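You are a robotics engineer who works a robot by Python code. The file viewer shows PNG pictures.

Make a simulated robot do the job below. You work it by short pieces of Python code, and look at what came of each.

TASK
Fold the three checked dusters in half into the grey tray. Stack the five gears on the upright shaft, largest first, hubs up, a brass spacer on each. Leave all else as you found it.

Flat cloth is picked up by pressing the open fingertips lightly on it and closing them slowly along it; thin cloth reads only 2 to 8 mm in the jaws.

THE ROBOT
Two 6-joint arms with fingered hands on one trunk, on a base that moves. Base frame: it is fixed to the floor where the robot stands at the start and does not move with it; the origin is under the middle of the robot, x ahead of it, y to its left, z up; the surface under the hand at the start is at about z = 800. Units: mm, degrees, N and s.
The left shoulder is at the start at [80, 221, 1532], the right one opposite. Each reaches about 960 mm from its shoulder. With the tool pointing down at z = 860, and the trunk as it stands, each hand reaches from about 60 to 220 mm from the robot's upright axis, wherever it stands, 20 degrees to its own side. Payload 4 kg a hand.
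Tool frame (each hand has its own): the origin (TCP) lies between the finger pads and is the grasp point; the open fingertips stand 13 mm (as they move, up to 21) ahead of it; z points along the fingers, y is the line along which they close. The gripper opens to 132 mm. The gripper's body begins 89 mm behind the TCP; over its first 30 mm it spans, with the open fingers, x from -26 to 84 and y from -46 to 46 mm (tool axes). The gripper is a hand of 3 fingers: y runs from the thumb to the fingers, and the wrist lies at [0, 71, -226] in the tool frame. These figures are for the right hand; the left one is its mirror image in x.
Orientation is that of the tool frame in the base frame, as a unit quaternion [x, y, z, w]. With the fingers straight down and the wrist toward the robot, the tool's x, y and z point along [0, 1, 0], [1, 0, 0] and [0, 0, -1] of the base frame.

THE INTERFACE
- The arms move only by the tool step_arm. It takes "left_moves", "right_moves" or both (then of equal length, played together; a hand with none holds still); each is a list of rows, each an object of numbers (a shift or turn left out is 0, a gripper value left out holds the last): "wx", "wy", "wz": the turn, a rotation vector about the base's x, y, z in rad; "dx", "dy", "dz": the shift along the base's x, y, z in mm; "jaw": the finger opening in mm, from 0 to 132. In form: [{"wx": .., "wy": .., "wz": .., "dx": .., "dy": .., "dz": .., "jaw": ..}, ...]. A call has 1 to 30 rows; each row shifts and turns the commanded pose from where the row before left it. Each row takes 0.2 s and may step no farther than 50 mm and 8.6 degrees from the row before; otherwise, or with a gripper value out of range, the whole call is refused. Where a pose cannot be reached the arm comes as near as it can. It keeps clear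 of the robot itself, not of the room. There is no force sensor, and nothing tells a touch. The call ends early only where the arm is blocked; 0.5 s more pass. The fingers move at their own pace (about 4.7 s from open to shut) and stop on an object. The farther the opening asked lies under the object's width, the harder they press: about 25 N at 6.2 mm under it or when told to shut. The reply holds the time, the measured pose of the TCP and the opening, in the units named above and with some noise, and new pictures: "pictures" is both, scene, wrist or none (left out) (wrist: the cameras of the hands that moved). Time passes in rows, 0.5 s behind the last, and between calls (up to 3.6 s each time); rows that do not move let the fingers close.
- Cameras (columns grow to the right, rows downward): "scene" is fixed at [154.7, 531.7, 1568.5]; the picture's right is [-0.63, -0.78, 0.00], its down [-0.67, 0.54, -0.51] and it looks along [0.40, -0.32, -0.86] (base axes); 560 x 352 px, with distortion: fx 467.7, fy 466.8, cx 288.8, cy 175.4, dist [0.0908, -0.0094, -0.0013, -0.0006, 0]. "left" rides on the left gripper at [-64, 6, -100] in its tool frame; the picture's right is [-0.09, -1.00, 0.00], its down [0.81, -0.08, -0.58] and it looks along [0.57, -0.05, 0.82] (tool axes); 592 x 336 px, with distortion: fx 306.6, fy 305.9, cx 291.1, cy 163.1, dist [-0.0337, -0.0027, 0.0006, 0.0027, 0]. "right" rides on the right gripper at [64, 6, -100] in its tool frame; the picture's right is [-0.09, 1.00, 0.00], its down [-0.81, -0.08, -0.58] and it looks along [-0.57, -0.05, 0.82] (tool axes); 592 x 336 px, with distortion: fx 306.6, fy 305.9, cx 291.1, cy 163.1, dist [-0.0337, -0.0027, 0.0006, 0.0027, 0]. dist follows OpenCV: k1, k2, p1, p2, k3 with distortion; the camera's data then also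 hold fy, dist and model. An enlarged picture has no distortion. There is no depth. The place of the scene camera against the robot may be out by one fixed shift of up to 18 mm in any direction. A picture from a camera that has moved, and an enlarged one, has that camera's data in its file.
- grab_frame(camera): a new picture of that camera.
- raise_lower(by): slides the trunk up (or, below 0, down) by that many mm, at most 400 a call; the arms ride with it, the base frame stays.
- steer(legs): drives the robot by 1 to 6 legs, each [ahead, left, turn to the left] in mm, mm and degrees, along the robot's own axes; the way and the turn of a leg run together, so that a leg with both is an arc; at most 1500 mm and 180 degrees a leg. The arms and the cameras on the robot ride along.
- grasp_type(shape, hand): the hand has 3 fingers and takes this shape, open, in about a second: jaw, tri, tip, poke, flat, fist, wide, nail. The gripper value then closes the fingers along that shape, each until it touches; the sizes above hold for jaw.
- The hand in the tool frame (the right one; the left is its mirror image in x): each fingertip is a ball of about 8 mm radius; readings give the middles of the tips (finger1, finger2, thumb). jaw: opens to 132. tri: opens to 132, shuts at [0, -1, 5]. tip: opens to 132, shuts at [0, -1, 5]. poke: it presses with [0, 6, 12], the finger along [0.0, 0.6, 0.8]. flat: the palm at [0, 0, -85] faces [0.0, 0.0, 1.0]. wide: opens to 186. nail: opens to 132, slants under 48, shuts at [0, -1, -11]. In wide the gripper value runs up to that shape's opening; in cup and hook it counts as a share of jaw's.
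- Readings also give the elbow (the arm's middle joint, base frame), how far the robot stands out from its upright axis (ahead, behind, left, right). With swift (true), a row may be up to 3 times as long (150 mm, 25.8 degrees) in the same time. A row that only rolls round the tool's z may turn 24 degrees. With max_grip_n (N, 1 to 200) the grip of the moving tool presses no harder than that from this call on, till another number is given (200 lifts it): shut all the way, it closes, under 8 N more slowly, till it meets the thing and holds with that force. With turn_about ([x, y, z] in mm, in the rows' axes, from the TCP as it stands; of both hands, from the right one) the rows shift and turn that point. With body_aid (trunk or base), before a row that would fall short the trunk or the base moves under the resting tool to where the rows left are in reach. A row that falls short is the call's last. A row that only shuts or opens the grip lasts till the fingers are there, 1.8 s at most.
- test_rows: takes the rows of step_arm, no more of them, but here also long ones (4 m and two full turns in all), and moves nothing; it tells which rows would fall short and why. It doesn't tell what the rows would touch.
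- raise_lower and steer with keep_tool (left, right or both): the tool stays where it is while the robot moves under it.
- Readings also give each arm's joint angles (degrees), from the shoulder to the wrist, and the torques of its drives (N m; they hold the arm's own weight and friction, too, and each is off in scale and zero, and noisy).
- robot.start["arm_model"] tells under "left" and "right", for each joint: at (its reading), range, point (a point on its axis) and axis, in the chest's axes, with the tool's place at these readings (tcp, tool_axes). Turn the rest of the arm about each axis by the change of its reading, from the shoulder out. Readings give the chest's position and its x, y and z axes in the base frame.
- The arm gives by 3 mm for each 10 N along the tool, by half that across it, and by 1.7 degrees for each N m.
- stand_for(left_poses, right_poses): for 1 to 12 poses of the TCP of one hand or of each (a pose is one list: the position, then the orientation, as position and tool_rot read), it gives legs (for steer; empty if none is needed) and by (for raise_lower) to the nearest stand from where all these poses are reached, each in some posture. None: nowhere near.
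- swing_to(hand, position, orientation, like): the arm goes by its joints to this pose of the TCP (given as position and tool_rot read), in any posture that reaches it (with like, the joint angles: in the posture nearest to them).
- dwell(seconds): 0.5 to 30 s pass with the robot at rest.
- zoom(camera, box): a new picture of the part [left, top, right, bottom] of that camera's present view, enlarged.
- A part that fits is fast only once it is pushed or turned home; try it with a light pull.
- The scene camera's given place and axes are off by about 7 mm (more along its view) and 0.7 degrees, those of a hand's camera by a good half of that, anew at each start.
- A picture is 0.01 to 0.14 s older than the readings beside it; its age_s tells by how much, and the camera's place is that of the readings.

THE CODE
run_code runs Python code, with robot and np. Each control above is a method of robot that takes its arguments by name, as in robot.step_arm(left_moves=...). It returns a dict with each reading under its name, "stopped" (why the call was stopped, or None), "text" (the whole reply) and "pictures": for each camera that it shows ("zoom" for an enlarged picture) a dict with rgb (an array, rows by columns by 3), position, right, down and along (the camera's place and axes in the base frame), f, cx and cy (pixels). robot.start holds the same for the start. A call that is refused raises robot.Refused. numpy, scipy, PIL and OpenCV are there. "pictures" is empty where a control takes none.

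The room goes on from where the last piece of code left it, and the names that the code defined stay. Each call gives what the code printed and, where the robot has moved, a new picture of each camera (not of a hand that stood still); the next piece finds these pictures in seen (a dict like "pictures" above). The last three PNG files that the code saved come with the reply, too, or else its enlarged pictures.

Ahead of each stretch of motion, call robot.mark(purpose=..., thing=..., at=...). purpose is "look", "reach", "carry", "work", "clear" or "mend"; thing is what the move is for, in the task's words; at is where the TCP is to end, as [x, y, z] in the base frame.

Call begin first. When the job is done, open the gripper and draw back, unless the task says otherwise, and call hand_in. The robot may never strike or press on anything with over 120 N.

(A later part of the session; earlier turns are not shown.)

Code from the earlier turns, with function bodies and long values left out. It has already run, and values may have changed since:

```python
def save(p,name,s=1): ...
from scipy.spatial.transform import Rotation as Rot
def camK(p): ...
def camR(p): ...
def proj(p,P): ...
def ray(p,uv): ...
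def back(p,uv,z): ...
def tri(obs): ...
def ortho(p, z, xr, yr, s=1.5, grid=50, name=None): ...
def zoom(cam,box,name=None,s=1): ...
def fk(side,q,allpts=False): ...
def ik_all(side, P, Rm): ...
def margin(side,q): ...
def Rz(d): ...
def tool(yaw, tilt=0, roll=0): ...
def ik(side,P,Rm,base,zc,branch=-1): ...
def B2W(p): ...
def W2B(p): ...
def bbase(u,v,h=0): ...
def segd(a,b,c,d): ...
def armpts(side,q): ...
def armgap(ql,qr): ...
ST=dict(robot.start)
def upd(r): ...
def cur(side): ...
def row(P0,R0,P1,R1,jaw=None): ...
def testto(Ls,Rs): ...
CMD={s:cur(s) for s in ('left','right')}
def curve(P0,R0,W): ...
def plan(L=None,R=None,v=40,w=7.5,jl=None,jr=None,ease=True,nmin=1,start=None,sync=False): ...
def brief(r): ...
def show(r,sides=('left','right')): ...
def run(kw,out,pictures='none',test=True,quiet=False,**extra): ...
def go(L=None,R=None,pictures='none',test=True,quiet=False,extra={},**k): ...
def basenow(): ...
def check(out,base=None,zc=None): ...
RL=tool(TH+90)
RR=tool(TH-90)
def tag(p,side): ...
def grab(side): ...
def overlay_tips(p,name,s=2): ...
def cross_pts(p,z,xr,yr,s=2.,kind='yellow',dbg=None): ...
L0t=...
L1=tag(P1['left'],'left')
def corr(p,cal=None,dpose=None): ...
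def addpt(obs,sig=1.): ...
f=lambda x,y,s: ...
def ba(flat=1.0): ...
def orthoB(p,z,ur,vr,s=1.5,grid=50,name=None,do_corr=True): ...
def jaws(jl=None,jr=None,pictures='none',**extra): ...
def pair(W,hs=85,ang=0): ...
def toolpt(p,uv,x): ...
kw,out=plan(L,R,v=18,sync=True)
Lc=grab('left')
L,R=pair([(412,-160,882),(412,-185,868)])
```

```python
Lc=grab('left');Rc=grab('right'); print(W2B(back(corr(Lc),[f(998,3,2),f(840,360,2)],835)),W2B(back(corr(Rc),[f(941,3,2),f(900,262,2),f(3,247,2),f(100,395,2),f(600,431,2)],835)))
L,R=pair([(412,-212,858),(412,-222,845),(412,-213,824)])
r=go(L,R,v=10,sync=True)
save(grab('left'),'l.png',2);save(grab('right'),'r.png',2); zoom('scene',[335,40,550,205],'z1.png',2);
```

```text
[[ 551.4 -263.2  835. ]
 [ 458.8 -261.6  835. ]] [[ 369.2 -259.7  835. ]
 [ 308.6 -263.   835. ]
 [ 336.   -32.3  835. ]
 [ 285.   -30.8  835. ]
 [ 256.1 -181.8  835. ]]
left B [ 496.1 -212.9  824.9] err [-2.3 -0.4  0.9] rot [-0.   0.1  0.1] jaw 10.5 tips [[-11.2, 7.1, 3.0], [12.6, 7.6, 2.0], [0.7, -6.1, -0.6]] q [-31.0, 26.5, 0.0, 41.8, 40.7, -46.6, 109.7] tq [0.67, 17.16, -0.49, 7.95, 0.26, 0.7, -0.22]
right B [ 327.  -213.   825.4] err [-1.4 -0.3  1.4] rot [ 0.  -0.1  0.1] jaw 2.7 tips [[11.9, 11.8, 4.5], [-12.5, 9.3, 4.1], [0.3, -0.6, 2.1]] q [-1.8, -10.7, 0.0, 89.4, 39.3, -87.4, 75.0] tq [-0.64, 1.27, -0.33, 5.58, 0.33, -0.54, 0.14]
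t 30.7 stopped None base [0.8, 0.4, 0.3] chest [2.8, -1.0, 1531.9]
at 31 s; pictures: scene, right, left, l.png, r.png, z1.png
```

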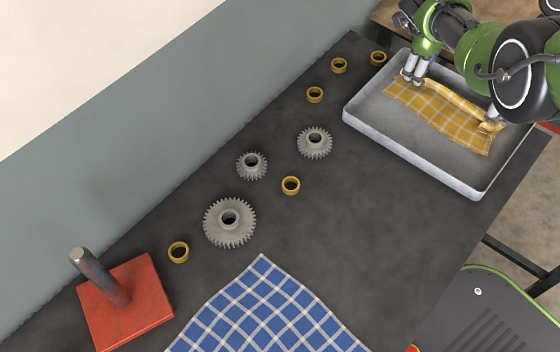

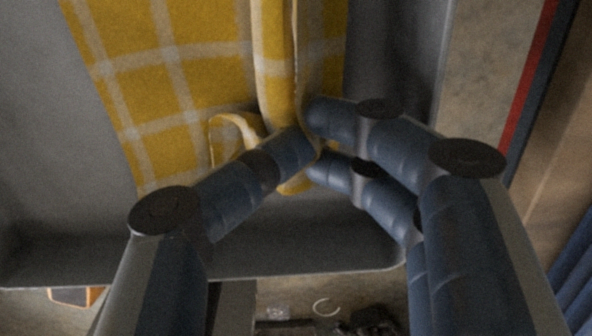

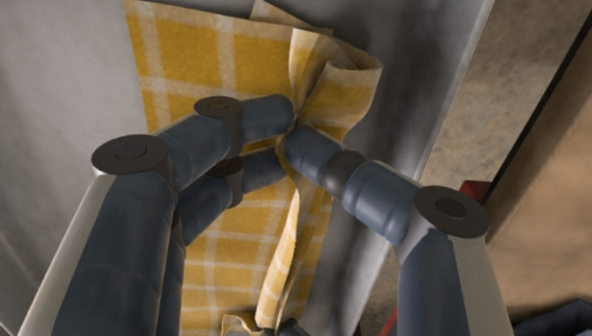

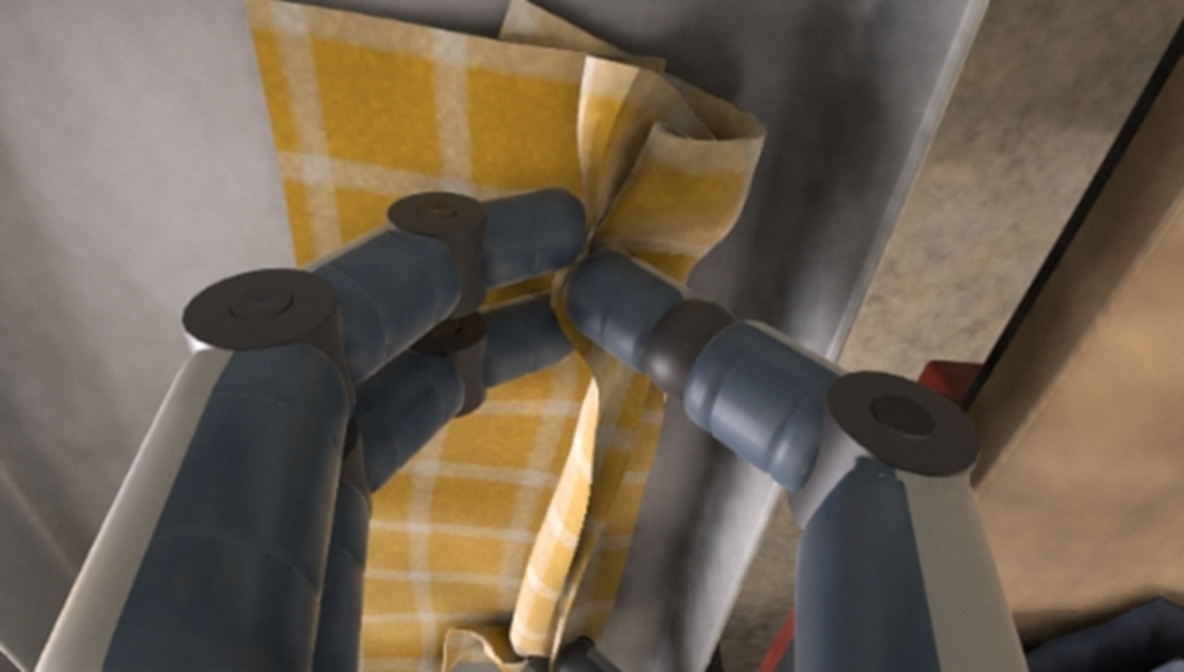

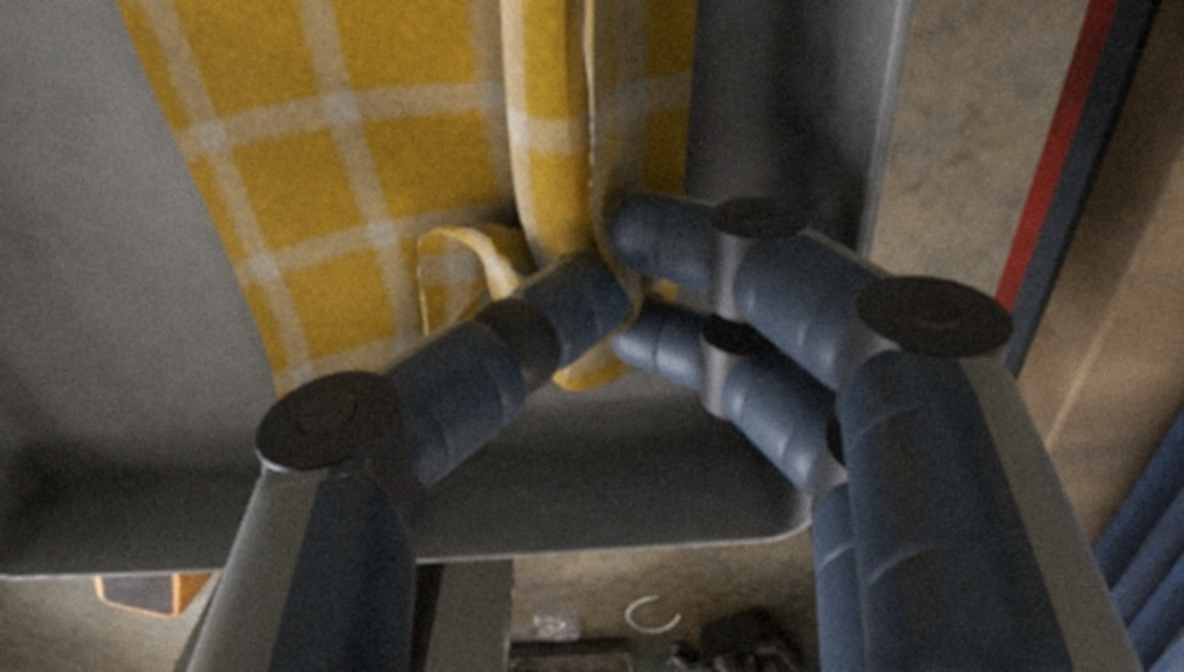

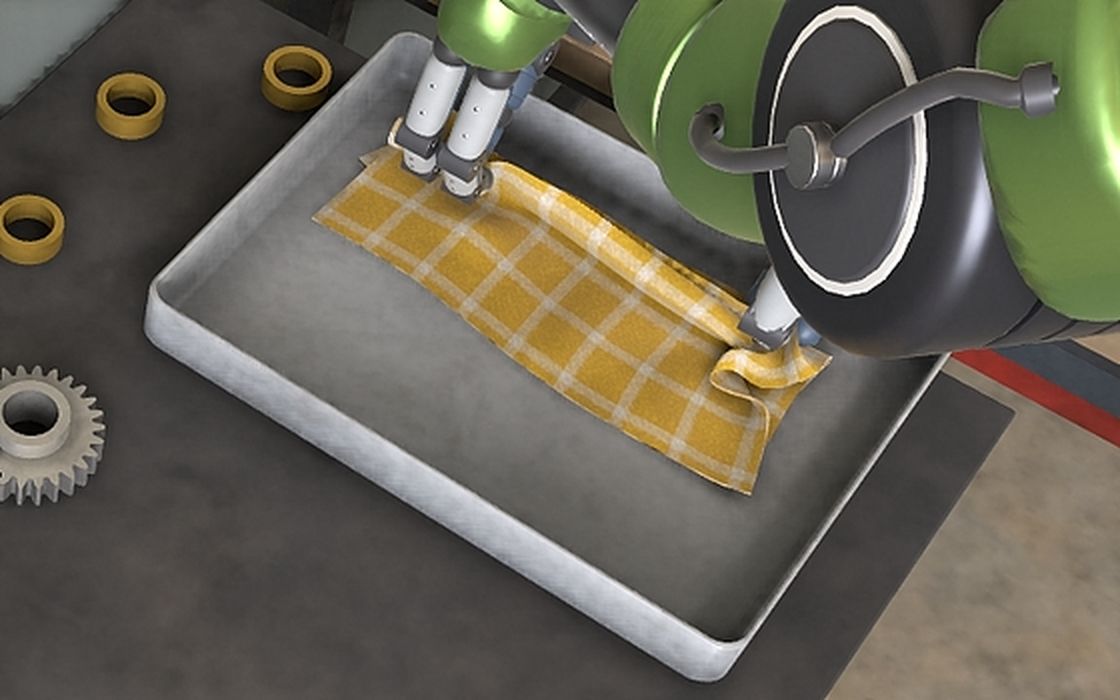

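```python
print(ST['t'],{s:W2B(CMD[s][0]) for s in CMD})
robot.mark(purpose='mend',thing='yellow checked duster',at=[float(x) for x in B2W([497,-205,823])])
L,R=pair([(412,-185,875),(412,-120,935),(412,-50,952),(412,0,945),(412,5,925),(412,-15,900),(412,-55,872),(412,-100,838)])
kw,out=plan(L,R,v=20,sync=True); check(out)
r=run(kw,out)
save(grab('left'),'l.png',2);save(grab('right'),'r.png',2); zoom('scene',[335,40,550,205],'z1.png',2);
```

```text
30.7 {'left': array([ 498.5, -213. ,  824. ]), 'right': array([ 328.5, -213. ,  824. ])}
left margins [36, 38, 43, 50, 55, 54, 52, 49, 46, 44, 42, 40, 38, 36, 34, 33, 31, 30, 31, 33, 36, 39, 41, 44, 46, 49, 52, 53, 54]
right margins [27, 27, 26, 25, 24, 24, 24, 23, 23, 24, 25, 26, 27, 28, 29, 31, 33, 35, 37, 39, 40, 40, 40, 40, 40, 40, 39, 39, 39]
gap [170, 170, 170, 170, 170, 170, 170, 170, 170, 170, 170, 170, 169, 169, 169, 164, 159, 156, 155, 158, 163, 168, 169, 169, 169, 170, 170, 170, 170]
left B [497.  -98.8 839.2] err [-1.7  0.8  1.2] rot [0.1 0.1 0.1] jaw 9.9 tips [[-11.2, 7.1, 3.0], [11.8, 7.7, 2.3], [0.6, -5.5, -0.5]] q [-19.9, 11.1, 0.0, 67.4, 38.7, -61.2, 107.6] tq [-0.29, 12.9, -0.23, 8.41, 0.49, 0.7, -0.2]
right B [327.3 -98.8 839.3] err [-1.4  0.9  1.3] rot [ 0.1 -0.1  0.1] jaw 2.7 tips [[11.9, 11.8, 4.5], [-12.5, 9.3, 4.1], [0.3, -0.6, 2.1]] q [-23.8, -10.9, 0.0, 91.9, 40.6, -75.2, 93.3] tq [-0.38, 1.71, -0.49, 6.22, 0.35, -0.59, 0.15]
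t 36.8 stopped None base [0.8, 0.4, 0.3] chest [2.6, -0.3, 1531.9]
at 37 s; pictures: scene, right, left, l.png, r.png, z1.png
```

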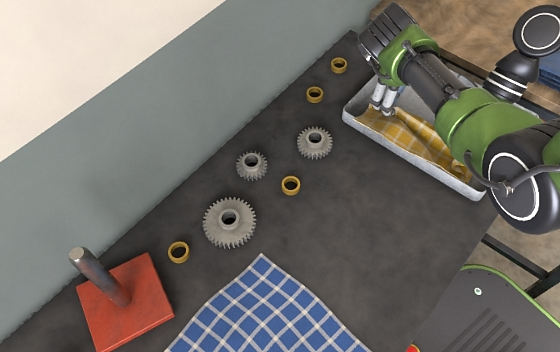

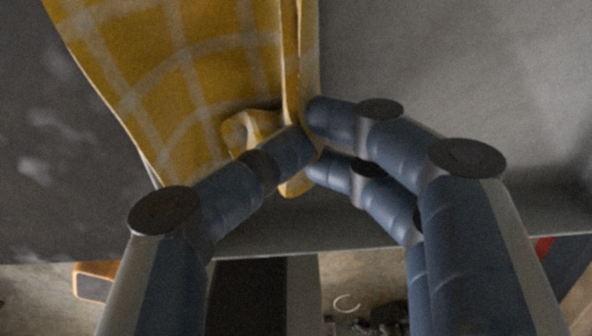

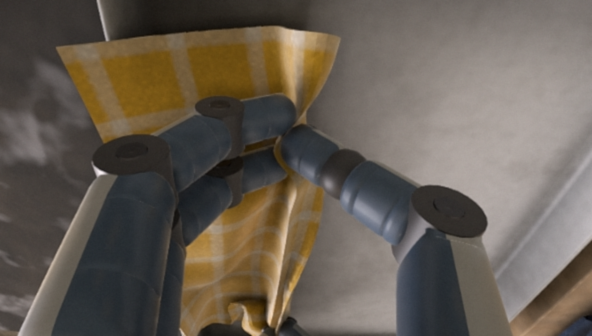

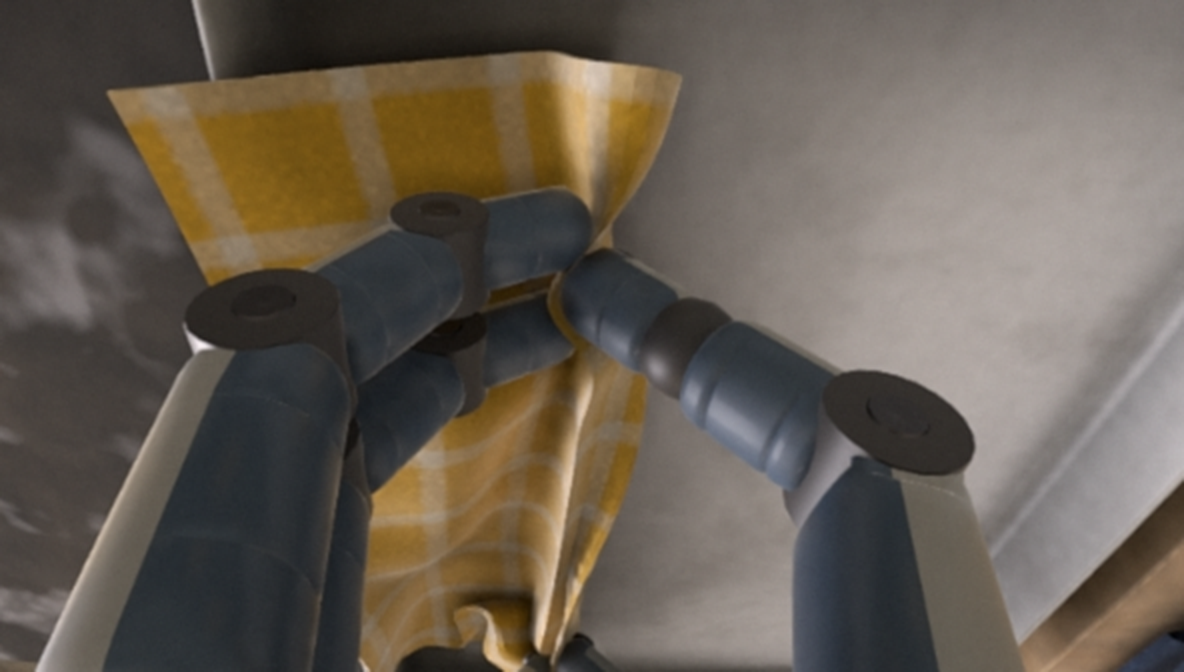

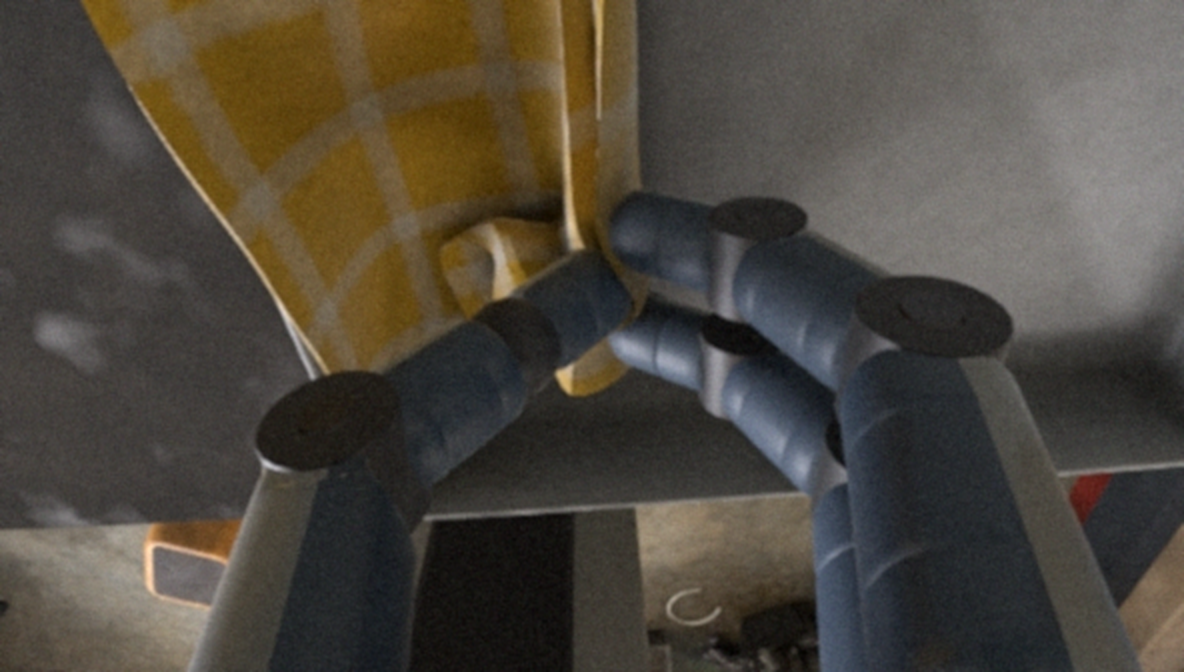

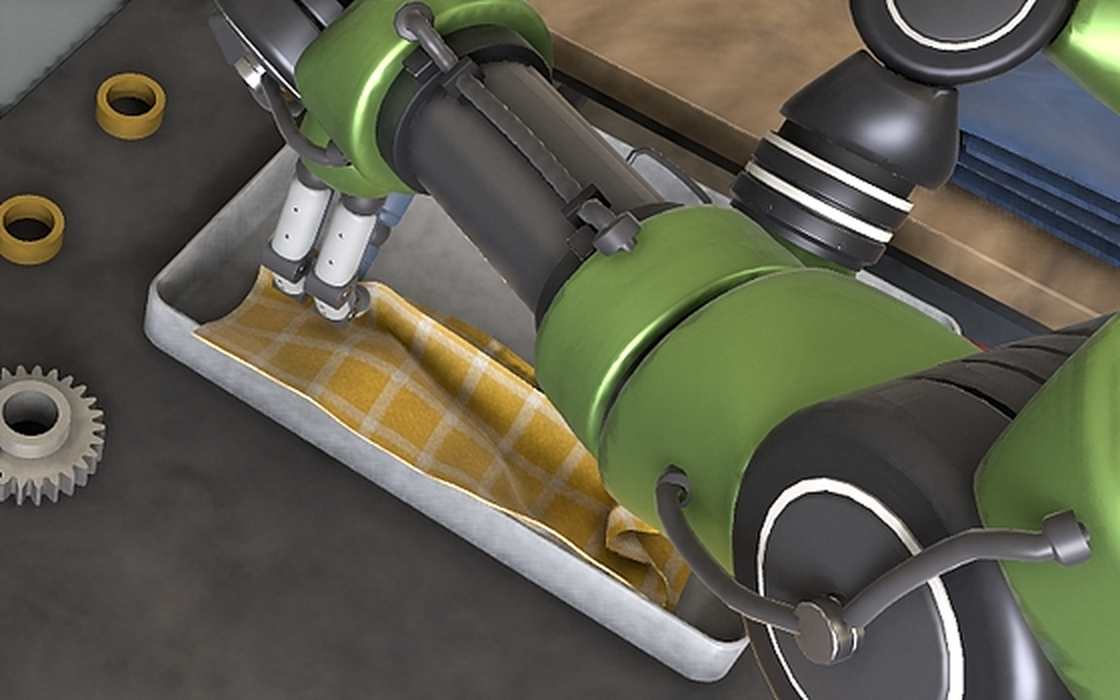

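```python
robot.mark(purpose='work',thing='yellow checked duster',at=[float(x) for x in B2W([497,-203,822])])
L,R=pair([(412,-125,824),(412,-160,821),(412,-203,821)])
r=go(L,R,v=12,sync=True)
save(grab('left'),'l.png',2);save(grab('right'),'r.png',2); zoom('scene',[335,40,550,205],'z1.png',2);
```

```text
left B [ 496.6 -202.5  822.5] err [-1.9  0.1  1.5] rot [0.1 0.1 0.1] jaw 9.9 tips [[-11.2, 7.1, 3.0], [11.8, 7.7, 2.3], [0.6, -5.5, -0.5]] q [-30.1, 25.1, 0.0, 43.7, 40.6, -47.4, 109.3] tq [0.0, 17.14, -0.51, 7.88, 0.23, 0.73, -0.11]
right B [ 327.2 -202.5  822.1] err [-1.4  0.2  1.1] rot [ 0.1 -0.1  0.1] jaw 2.7 tips [[11.9, 11.8, 4.5], [-12.5, 9.3, 4.1], [0.3, -0.6, 2.1]] q [-3.7, -10.8, 0.0, 88.8, 39.7, -85.7, 76.1] tq [-1.33, 1.52, -0.53, 5.82, 0.15, -0.75, 0.23]
t 40.4 stopped None base [0.8, 0.4, 0.3] chest [2.8, -0.9, 1531.9]
at 40 s; pictures: scene, right, left, l.png, r.png, z1.png
```

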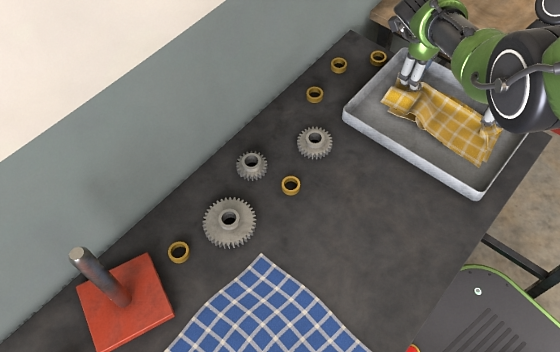

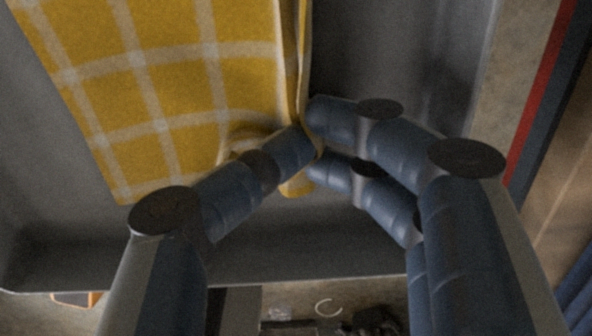

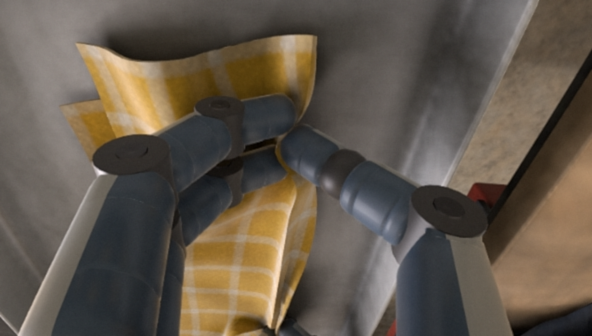

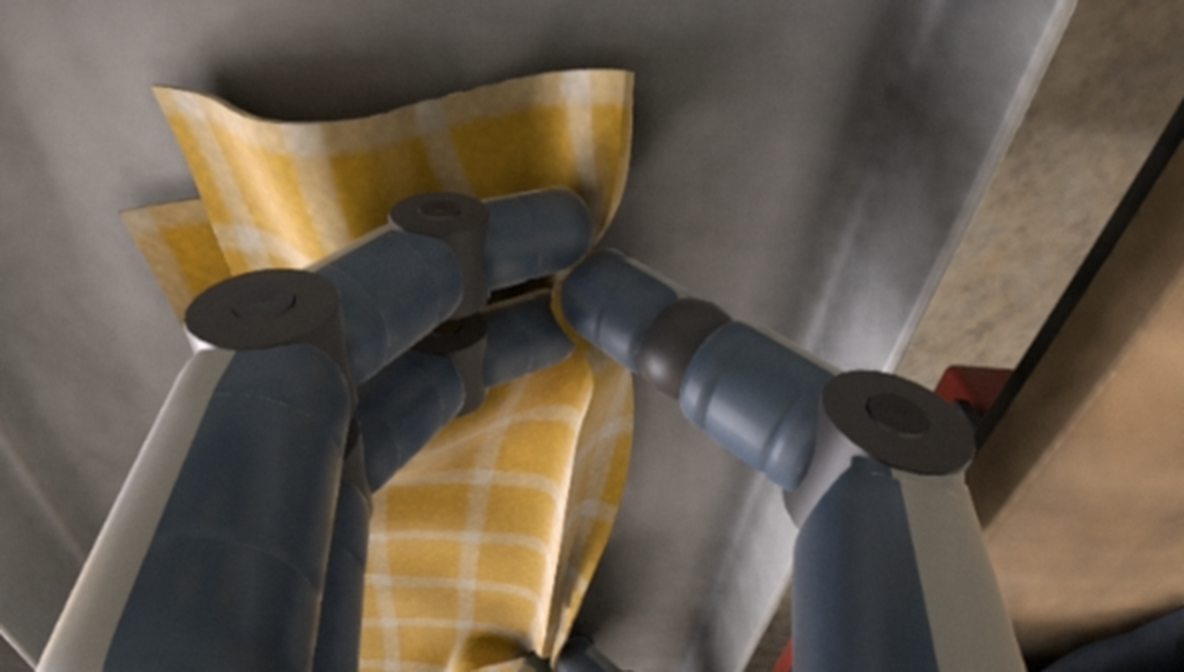

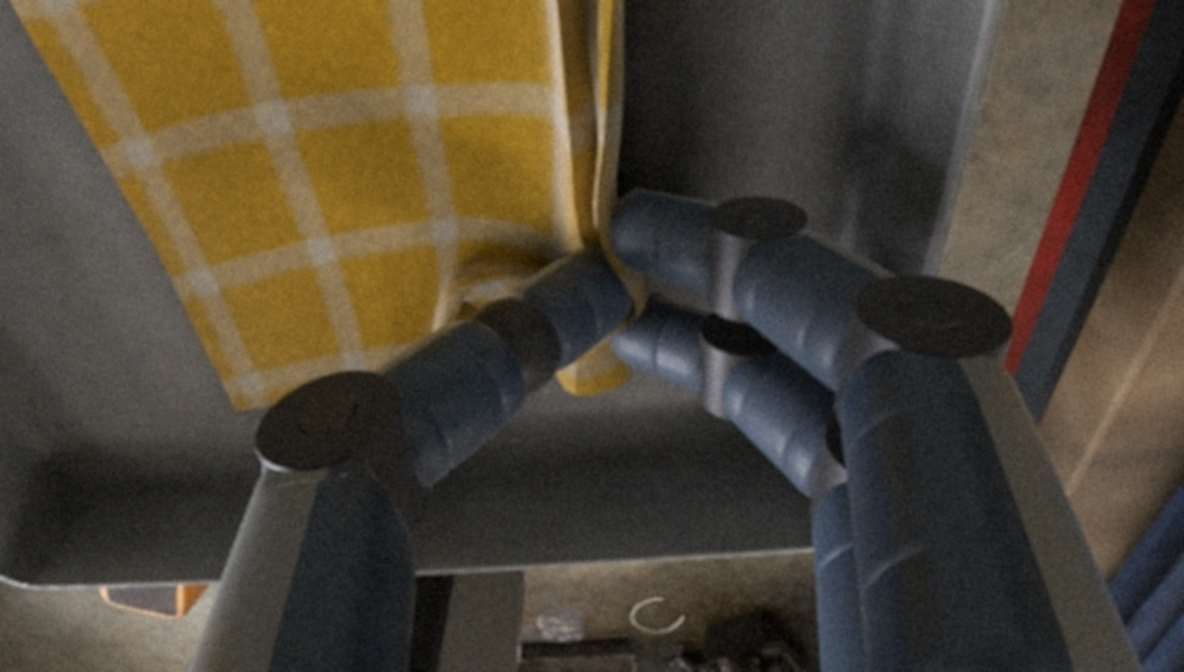

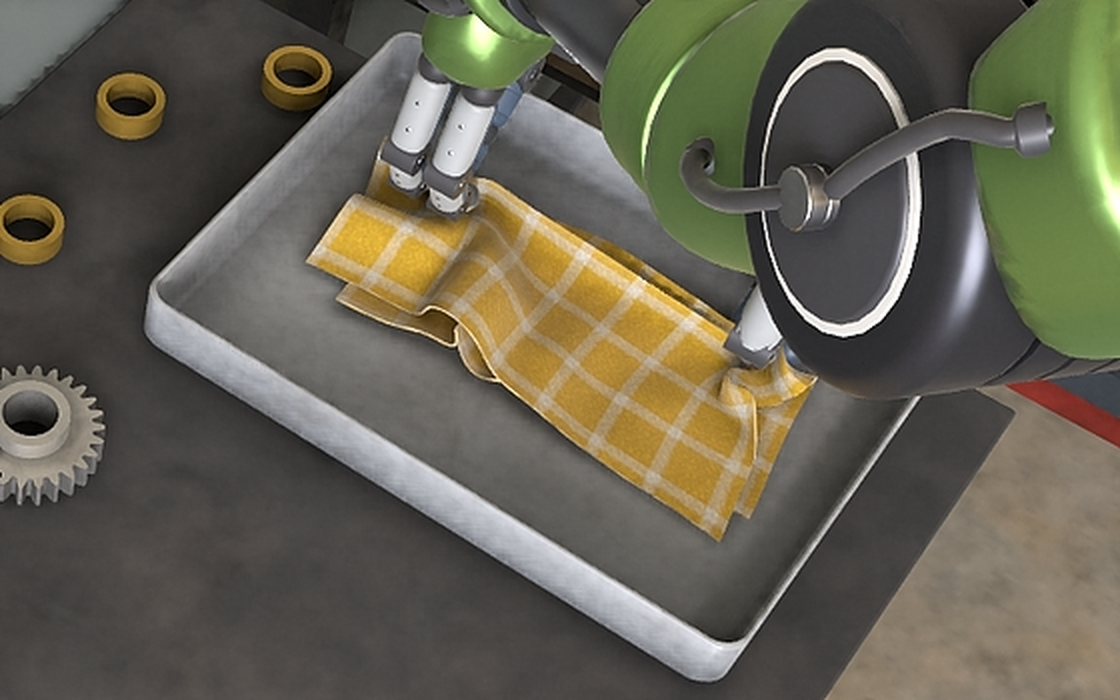

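```python
robot.mark(purpose='clear',thing='yellow checked duster',at=[float(x) for x in B2W([497,-170,910])])
r=jaws([28],[28])
L,R=pair([(412,-210,830),(412,-224,848),(412,-215,880),(412,-170,910)])
r=go(L,R,v=18,sync=True,jl=lambda t:28 if t<.6 else 44,jr=lambda t:28 if t<.6 else 44)
Lc=grab('left');Rc=grab('right');Zs=tag(zoom('scene',[335,40,550,205],'z1.png',2),'scene')
a=orthoB(Lc,806,(240,580),(-280,-20),2);b=orthoB(Zs,806,(240,580),(-280,-20),2); save(np.hstack([a,b]),'o.png')
```

```text
left B [ 497.3 -202.6  822.6] err [-1.2  0.1  1.6] rot [0.  0.  0.1] jaw 28.2 tips [[-12.1, 21.2, 5.1], [12.1, 22.5, 5.6], [-0.3, -22.5, 3.6]] q [-30.0, 25.1, 0.0, 43.6, 40.6, -47.4, 109.2] tq [-1.25, 14.88, -0.54, 7.61, 0.47, 0.16, 0.03]
right B [ 326.5 -202.5  821.9] err [-2.1  0.1  0.9] rot [ 0.1 -0.1  0.1] jaw 27.2 tips [[11.8, 22.4, 5.6], [-11.9, 21.9, 5.6], [0.0, -23.5, 3.8]] q [-3.8, -10.8, 0.0, 88.9, 39.7, -85.7, 76.2] tq [-0.96, 3.01, -0.16, 6.63, 0.35, -0.19, -0.07]
t 41.3 stopped None base [0.8, 0.4, 0.3] chest [2.9, -1.0, 1531.9]
left B [ 496.7 -169.5  911.3] err [-1.9  0.1  1.3] rot [-0.   0.1  0.1] jaw 43.9 tips [[-11.7, 29.7, 5.3], [12.3, 30.2, 5.1], [-0.1, -31.6, 4.1]] q [-27.1, 15.3, 0.0, 74.0, 33.3, -65.6, 121.2] tq [-0.58, 13.53, -0.07, 8.7, 0.44, 0.2, 0.05]
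right B [ 326.7 -169.   911.3] err [-2.   0.6  1.3] rot [ 0.  -0.1  0.1] jaw 42.8 tips [[11.7, 29.7, 6.9], [-12.3, 29.9, 6.0], [-0.2, -31.9, 4.8]] q [-10.3, -13.8, 0.0, 106.6, 40.0, -92.9, 90.7] tq [-0.28, 2.2, -0.52, 7.21, 0.43, 0.04, -0.12]
t 43.9 stopped None base [0.8, 0.4, 0.3] chest [2.7, -0.8, 1531.9]
at 44 s; pictures: scene, right, left, z1.png, o.png
```

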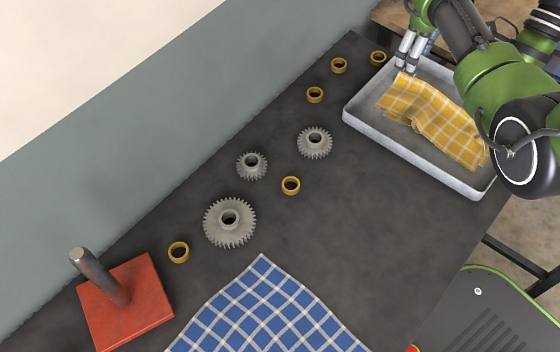

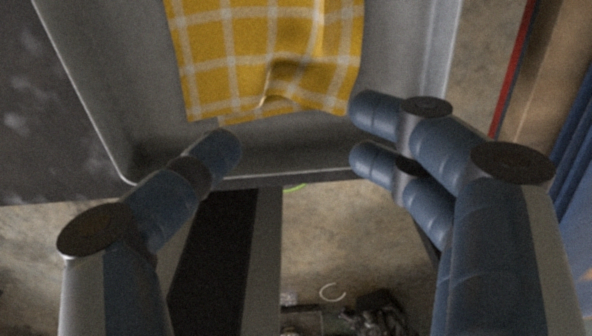

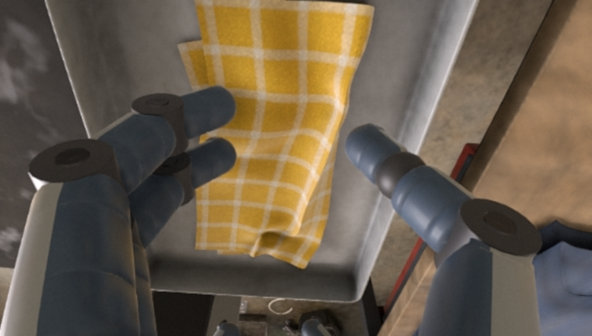

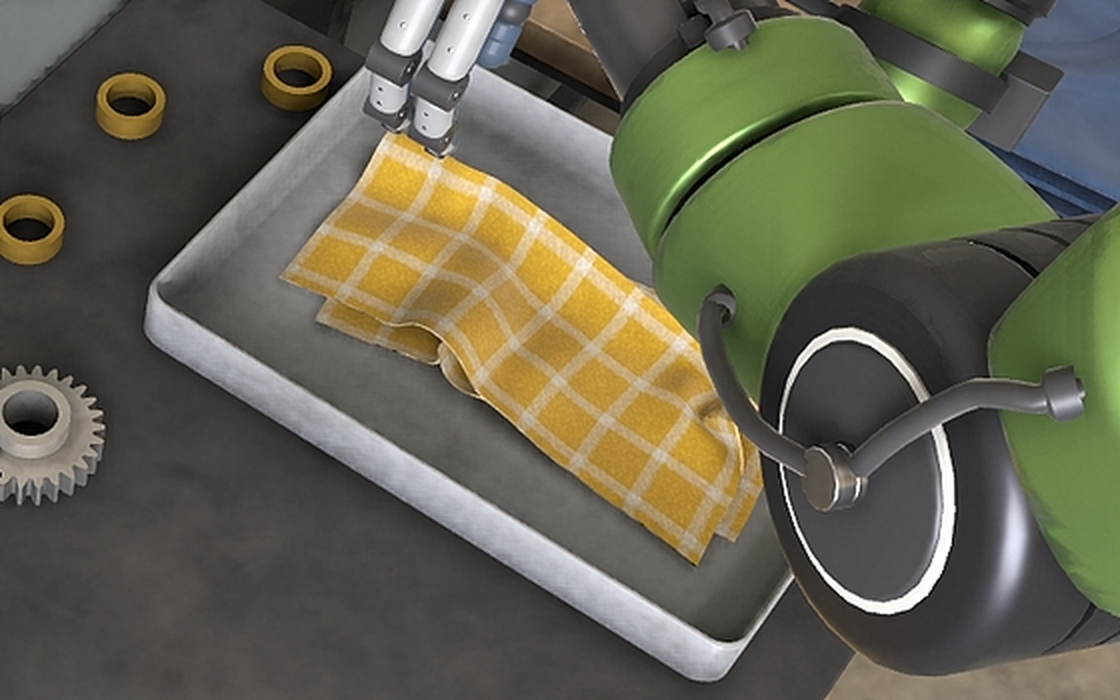

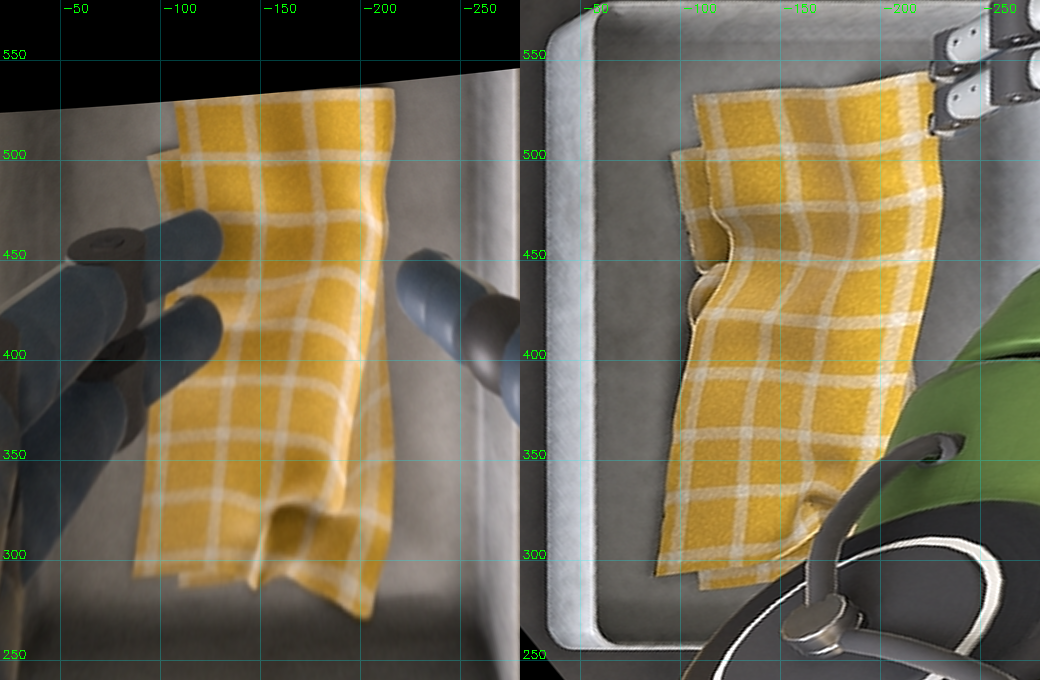

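```python
def Ru(d): return Rot.from_rotvec(B2W([1,0,0])*np.radians(d)).as_matrix()
T=Ru(-15)@RL
print(W2B(T@np.array([12,30,5.])),W2B(T@np.array([0,-31,4.])))
robot.mark(purpose='work',thing='yellow checked duster',at=[float(x) for x in B2W([512,-131,822])])
r=go([(B2W([486,-131,860]),T),(B2W([486,-131,830]),T),(B2W([486,-131,821.5]),T)],None,v=18)
Lc=grab('left'); save(Lc,'l.png',2)
```

```text
[-12.   27.7 -12.6] [ -0.  -31.    4.2]
left B [ 485.1 -129.5  825.7] err [-1.2  1.3  4.2] rot [ 0.3  0.2 -0. ] jaw 43.9 tips [[-11.7, 29.5, 4.5], [12.1, 29.1, 5.4], [-0.1, -31.6, 4.1]] q [-17.8, 10.0, 0.0, 61.8, 59.2, -55.9, 91.0] tq [-1.23, 8.28, -0.38, 5.68, 0.25, 0.18, -0.02]
t 46.3 stopped None base [0.8, 0.4, 0.3] chest [1.4, -0.1, 1532.0]
at 46 s; pictures: scene, left, l.png
```

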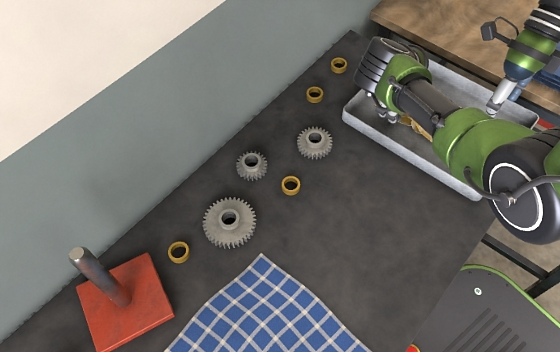

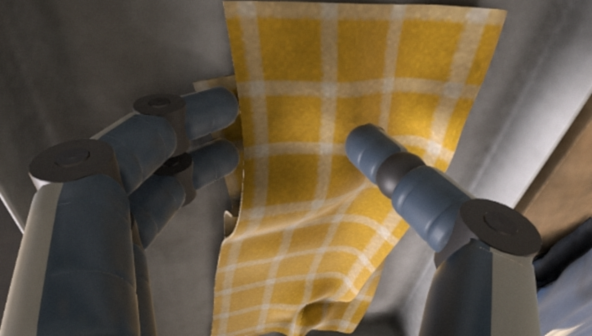

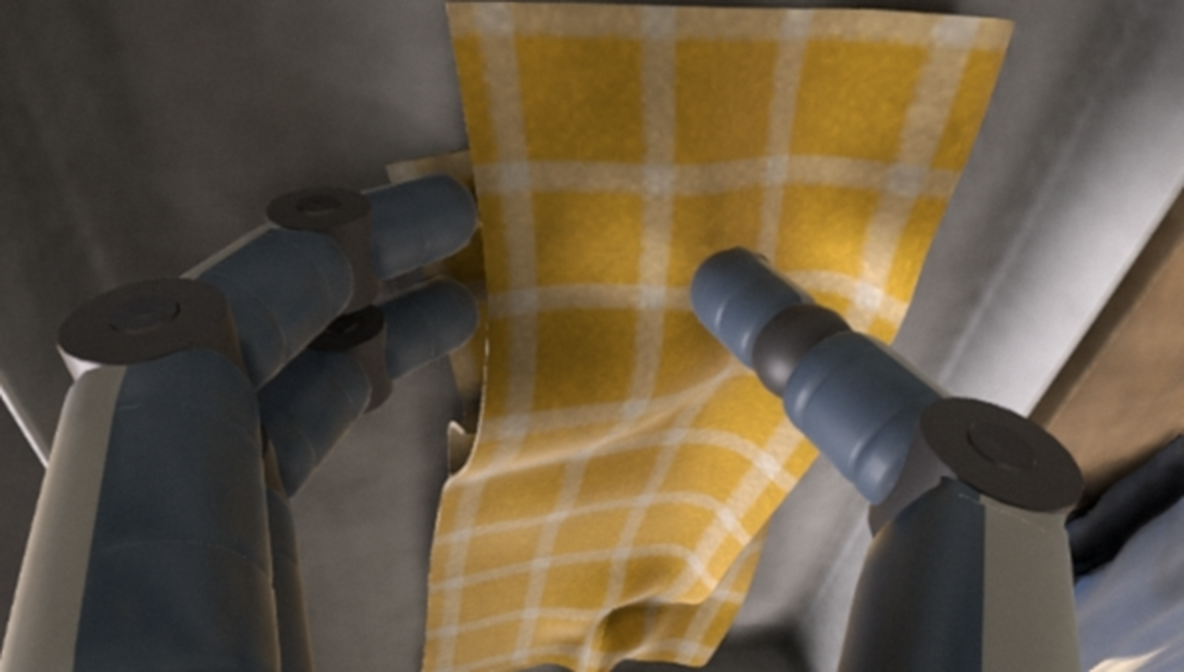

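```python
r=go([(B2W([517,-133,822]),T)],None,v=6)
Lc=grab('left'); save(Lc,'l.png',2)
```

```text
left B [ 515.3 -132.7  826.8] err [-1.7 -0.1  4.8] rot [0.3 0.2 0.1] jaw 44.2 tips [[-11.5, 29.8, 6.2], [11.8, 31.2, 4.9], [-0.1, -31.6, 4.1]] q [-16.3, 15.2, 0.0, 54.9, 60.2, -56.2, 88.4] tq [-0.02, 9.92, -0.41, 4.89, -0.13, 0.47, -0.2]
t 48.3 stopped None base [0.8, 0.4, 0.3] chest [1.3, -0.4, 1532.0]
at 48 s; pictures: scene, left, l.png
```

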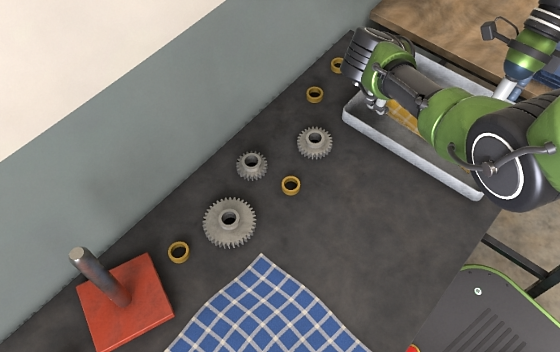

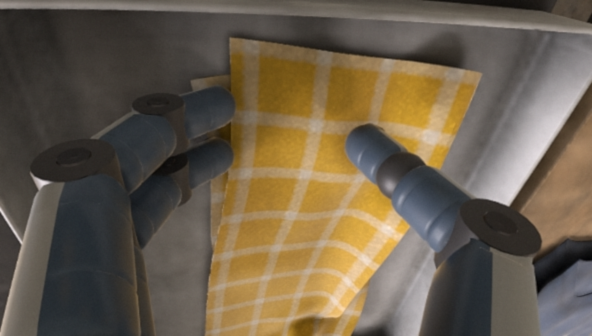

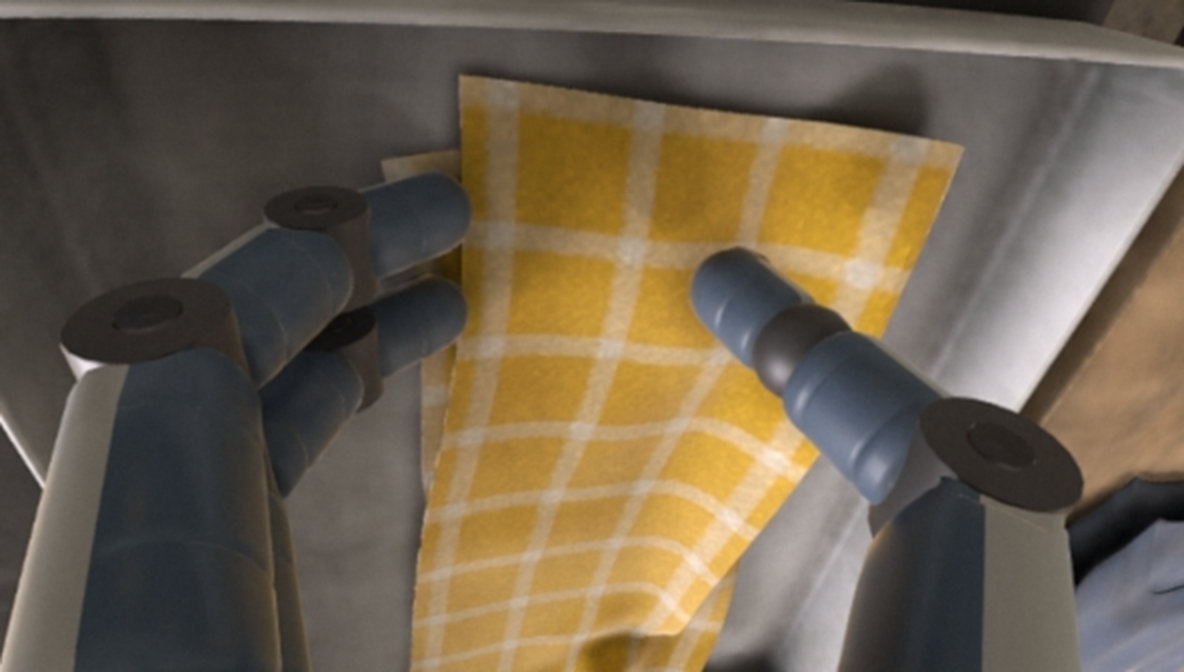

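```python
robot.mark(purpose='reach',thing='blue checked duster',at=[float(x) for x in B2W([465,418,815])])
kw,out=plan([(B2W([515,-131,850]),T),(B2W([500,-90,900]),RL),(B2W([466.5,100,905]),RL)],[(B2W([296.5,100,905]),RR)],v=35)
check(out); r=run(kw,out)
Zs=tag(zoom('scene',[335,40,550,205],'z1.png',2),'scene'); orthoB(Zs,806,(240,580),(-280,-20),2,name='o.png');
```

```text
left margins [49, 52, 56, 52, 46, 43, 40, 38, 35, 32, 29, 27, 26]
right margins [22, 23, 25, 28, 32, 35, 38, 41, 44, 46, 46, 44, 43]
gap [217, 212, 203, 190, 183, 172, 163, 154, 147, 141, 135, 131, 129]
left B [464.9 100.8 906.7] err [-1.8  0.4  1.7] rot [-0.1 -0.  -0.2] jaw 44.2 tips [[-12.3, 31.3, 5.6], [11.9, 30.1, 5.4], [-0.1, -31.6, 4.1]] q [6.8, -6.0, 0.0, 98.7, 39.9, -89.0, 95.1] tq [-0.87, 5.67, -0.37, 8.51, 0.66, 0.16, 0.13]
right B [295.3 101.4 906.1] err [-1.4  1.1  1.1] rot [ 0.  -0.1  0.1] jaw 42.8 tips [[11.7, 29.7, 6.9], [-12.3, 29.9, 6.0], [-0.2, -31.9, 4.8]] q [-57.0, -1.8, 0.0, 94.2, 29.9, -64.8, 129.0] tq [-0.82, 5.73, -0.33, 6.94, 0.26, 0.42, -0.07]
t 52.1 stopped None base [0.8, 0.4, 0.3] chest [2.0, 1.0, 1531.9]
at 52 s; pictures: scene, right, left, z1.png, o.png
```

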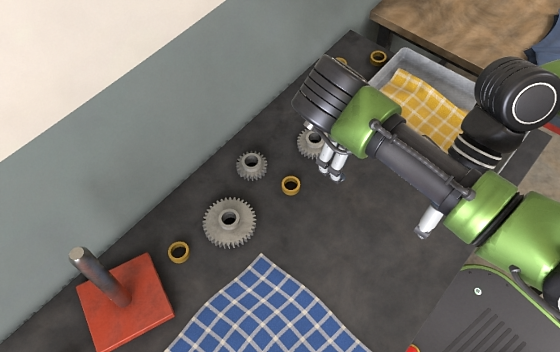

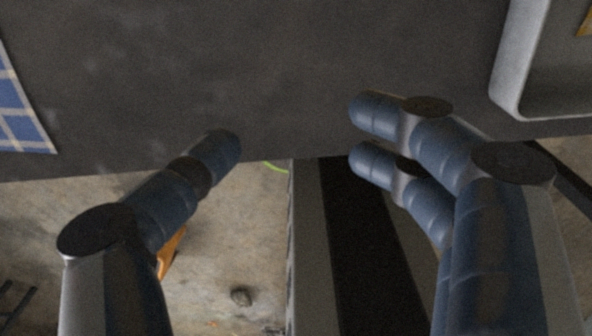

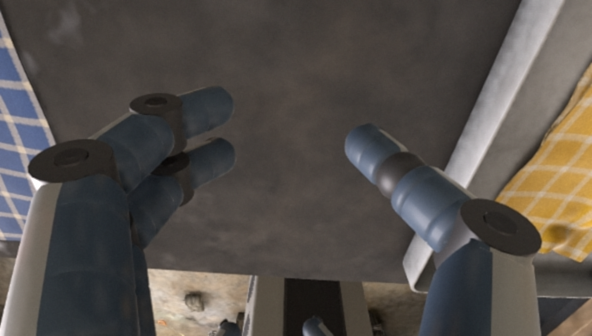

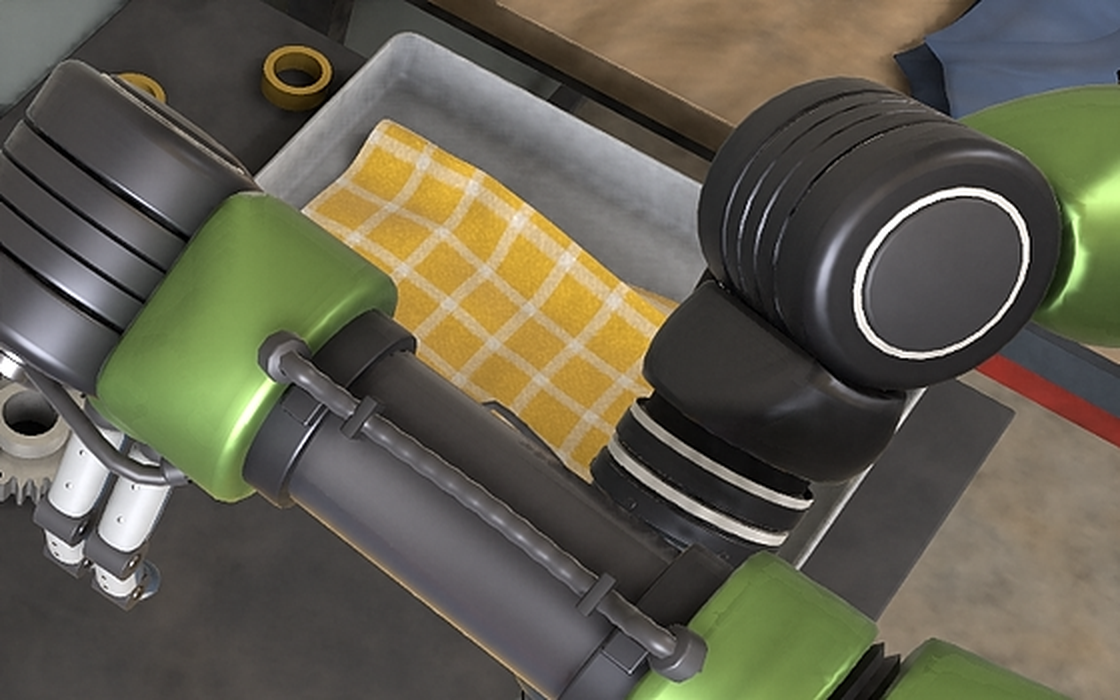

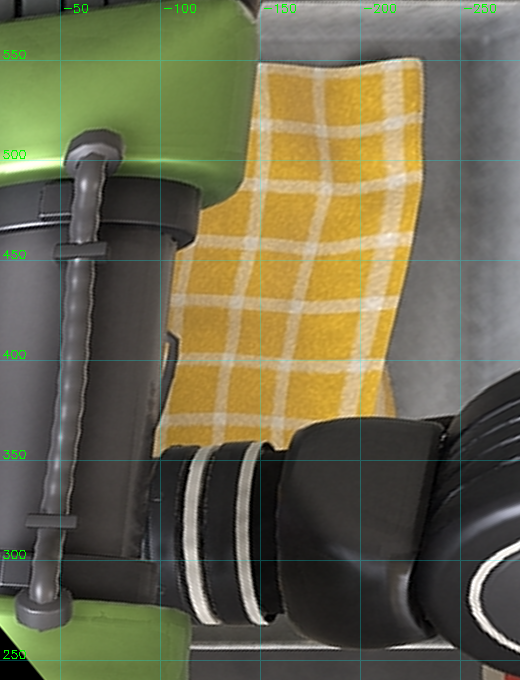

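```python
ZS={}
for n,b in dict(shaft=[55,235,149,294],shaftb=[75,262,175,325],big=[185,192,279,251],small=[225,140,319,199]).items(): ZS[n]=tag(zoom('scene',b),'scene')
def drive(u,v,h=0.0):
    # h: heading in the base frame
    x,y,a=ST['robot x, y, heading']; t=B2W([u,v,0]); d=np.array([t[0]-x,t[1]-y,0])@Rz(a)
    dh=h-a
    if abs(dh)<1.0: dh=0
    if dh:
        d=d@Rz(dh/2)*(np.radians(dh)/2/np.sin(np.radians(dh)/2))
    err={s:(cur(s)[0]-CMD[s][0],cur(s)[1]@CMD[s][1].T) for s in CMD}
    r=upd(robot.steer(legs=[[float(d[0]),float(d[1]),float(dh)]]))
    x2,y2,a2=ST['robot x, y, heading']; D=Rz(a2-a)
    for s in CMD:
        CMD[s]=(D@(CMD[s][0]-np.array([x,y,0]))+np.array([x2,y2,0]),D@CMD[s][1])
    show(r); print('base in bench axes',W2B([x2,y2,0]),a2)
    return r
r=drive(0,320,0.3)
print({a:b for a,b in r['pictures']['scene'].items() if a!='rgb'})
Lc=grab('left');Rc=grab('right')
a=orthoB(Lc,800.4,(200,560),(250,800),2);b=orthoB(Rc,800.4,(200,560),(250,800),2); save(np.vstack([a,b]),'o.png')
```

```text
left B [465.  415.9 907. ] err [-3.4  1.6  2. ] rot [ 0.  -0.1  0.1] jaw 44.2 tips [[-12.3, 31.3, 5.6], [11.9, 30.1, 5.4], [-0.1, -31.6, 4.1]] q [6.7, -6.0, 0.0, 98.7, 39.9, -88.9, 95.2] tq [-0.11, 6.85, -0.6, 7.87, 0.74, 0.0, -0.01]
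right B [295.8 415.8 906.3] err [-2.4  0.5  1.3] rot [ 0.1 -0.1  0.4] jaw 42.8 tips [[11.7, 29.7, 6.9], [-12.3, 29.9, 6.0], [-0.2, -31.9, 4.8]] q [-56.8, -1.9, 0.0, 94.3, 30.0, -64.9, 128.8] tq [-1.06, 6.23, -0.6, 7.19, 0.16, 0.46, -0.05]
t 54.4 stopped None base [-62.1, 311.0, -0.1] chest [-61.2, 309.2, 1531.9]
base in bench axes [  1.7 317.1   0. ] -0.1
{'position': array([ 154.7,  531.7, 1568.5]), 'right': array([-0.6, -0.8,  0. ]), 'down': array([-0.7,  0.5, -0.5]), 'along': array([ 0.4, -0.3, -0.9]), 'f': 467.7, 'cx': 288.8, 'cy': 175.4, 'fy': 466.8, 'dist': array([ 0.1, -0. , -0. , -0. ,  0. ]), 'model': 'radial', 'age_s': 0.124}
at 54 s; pictures: scene, right, left, o.png
```

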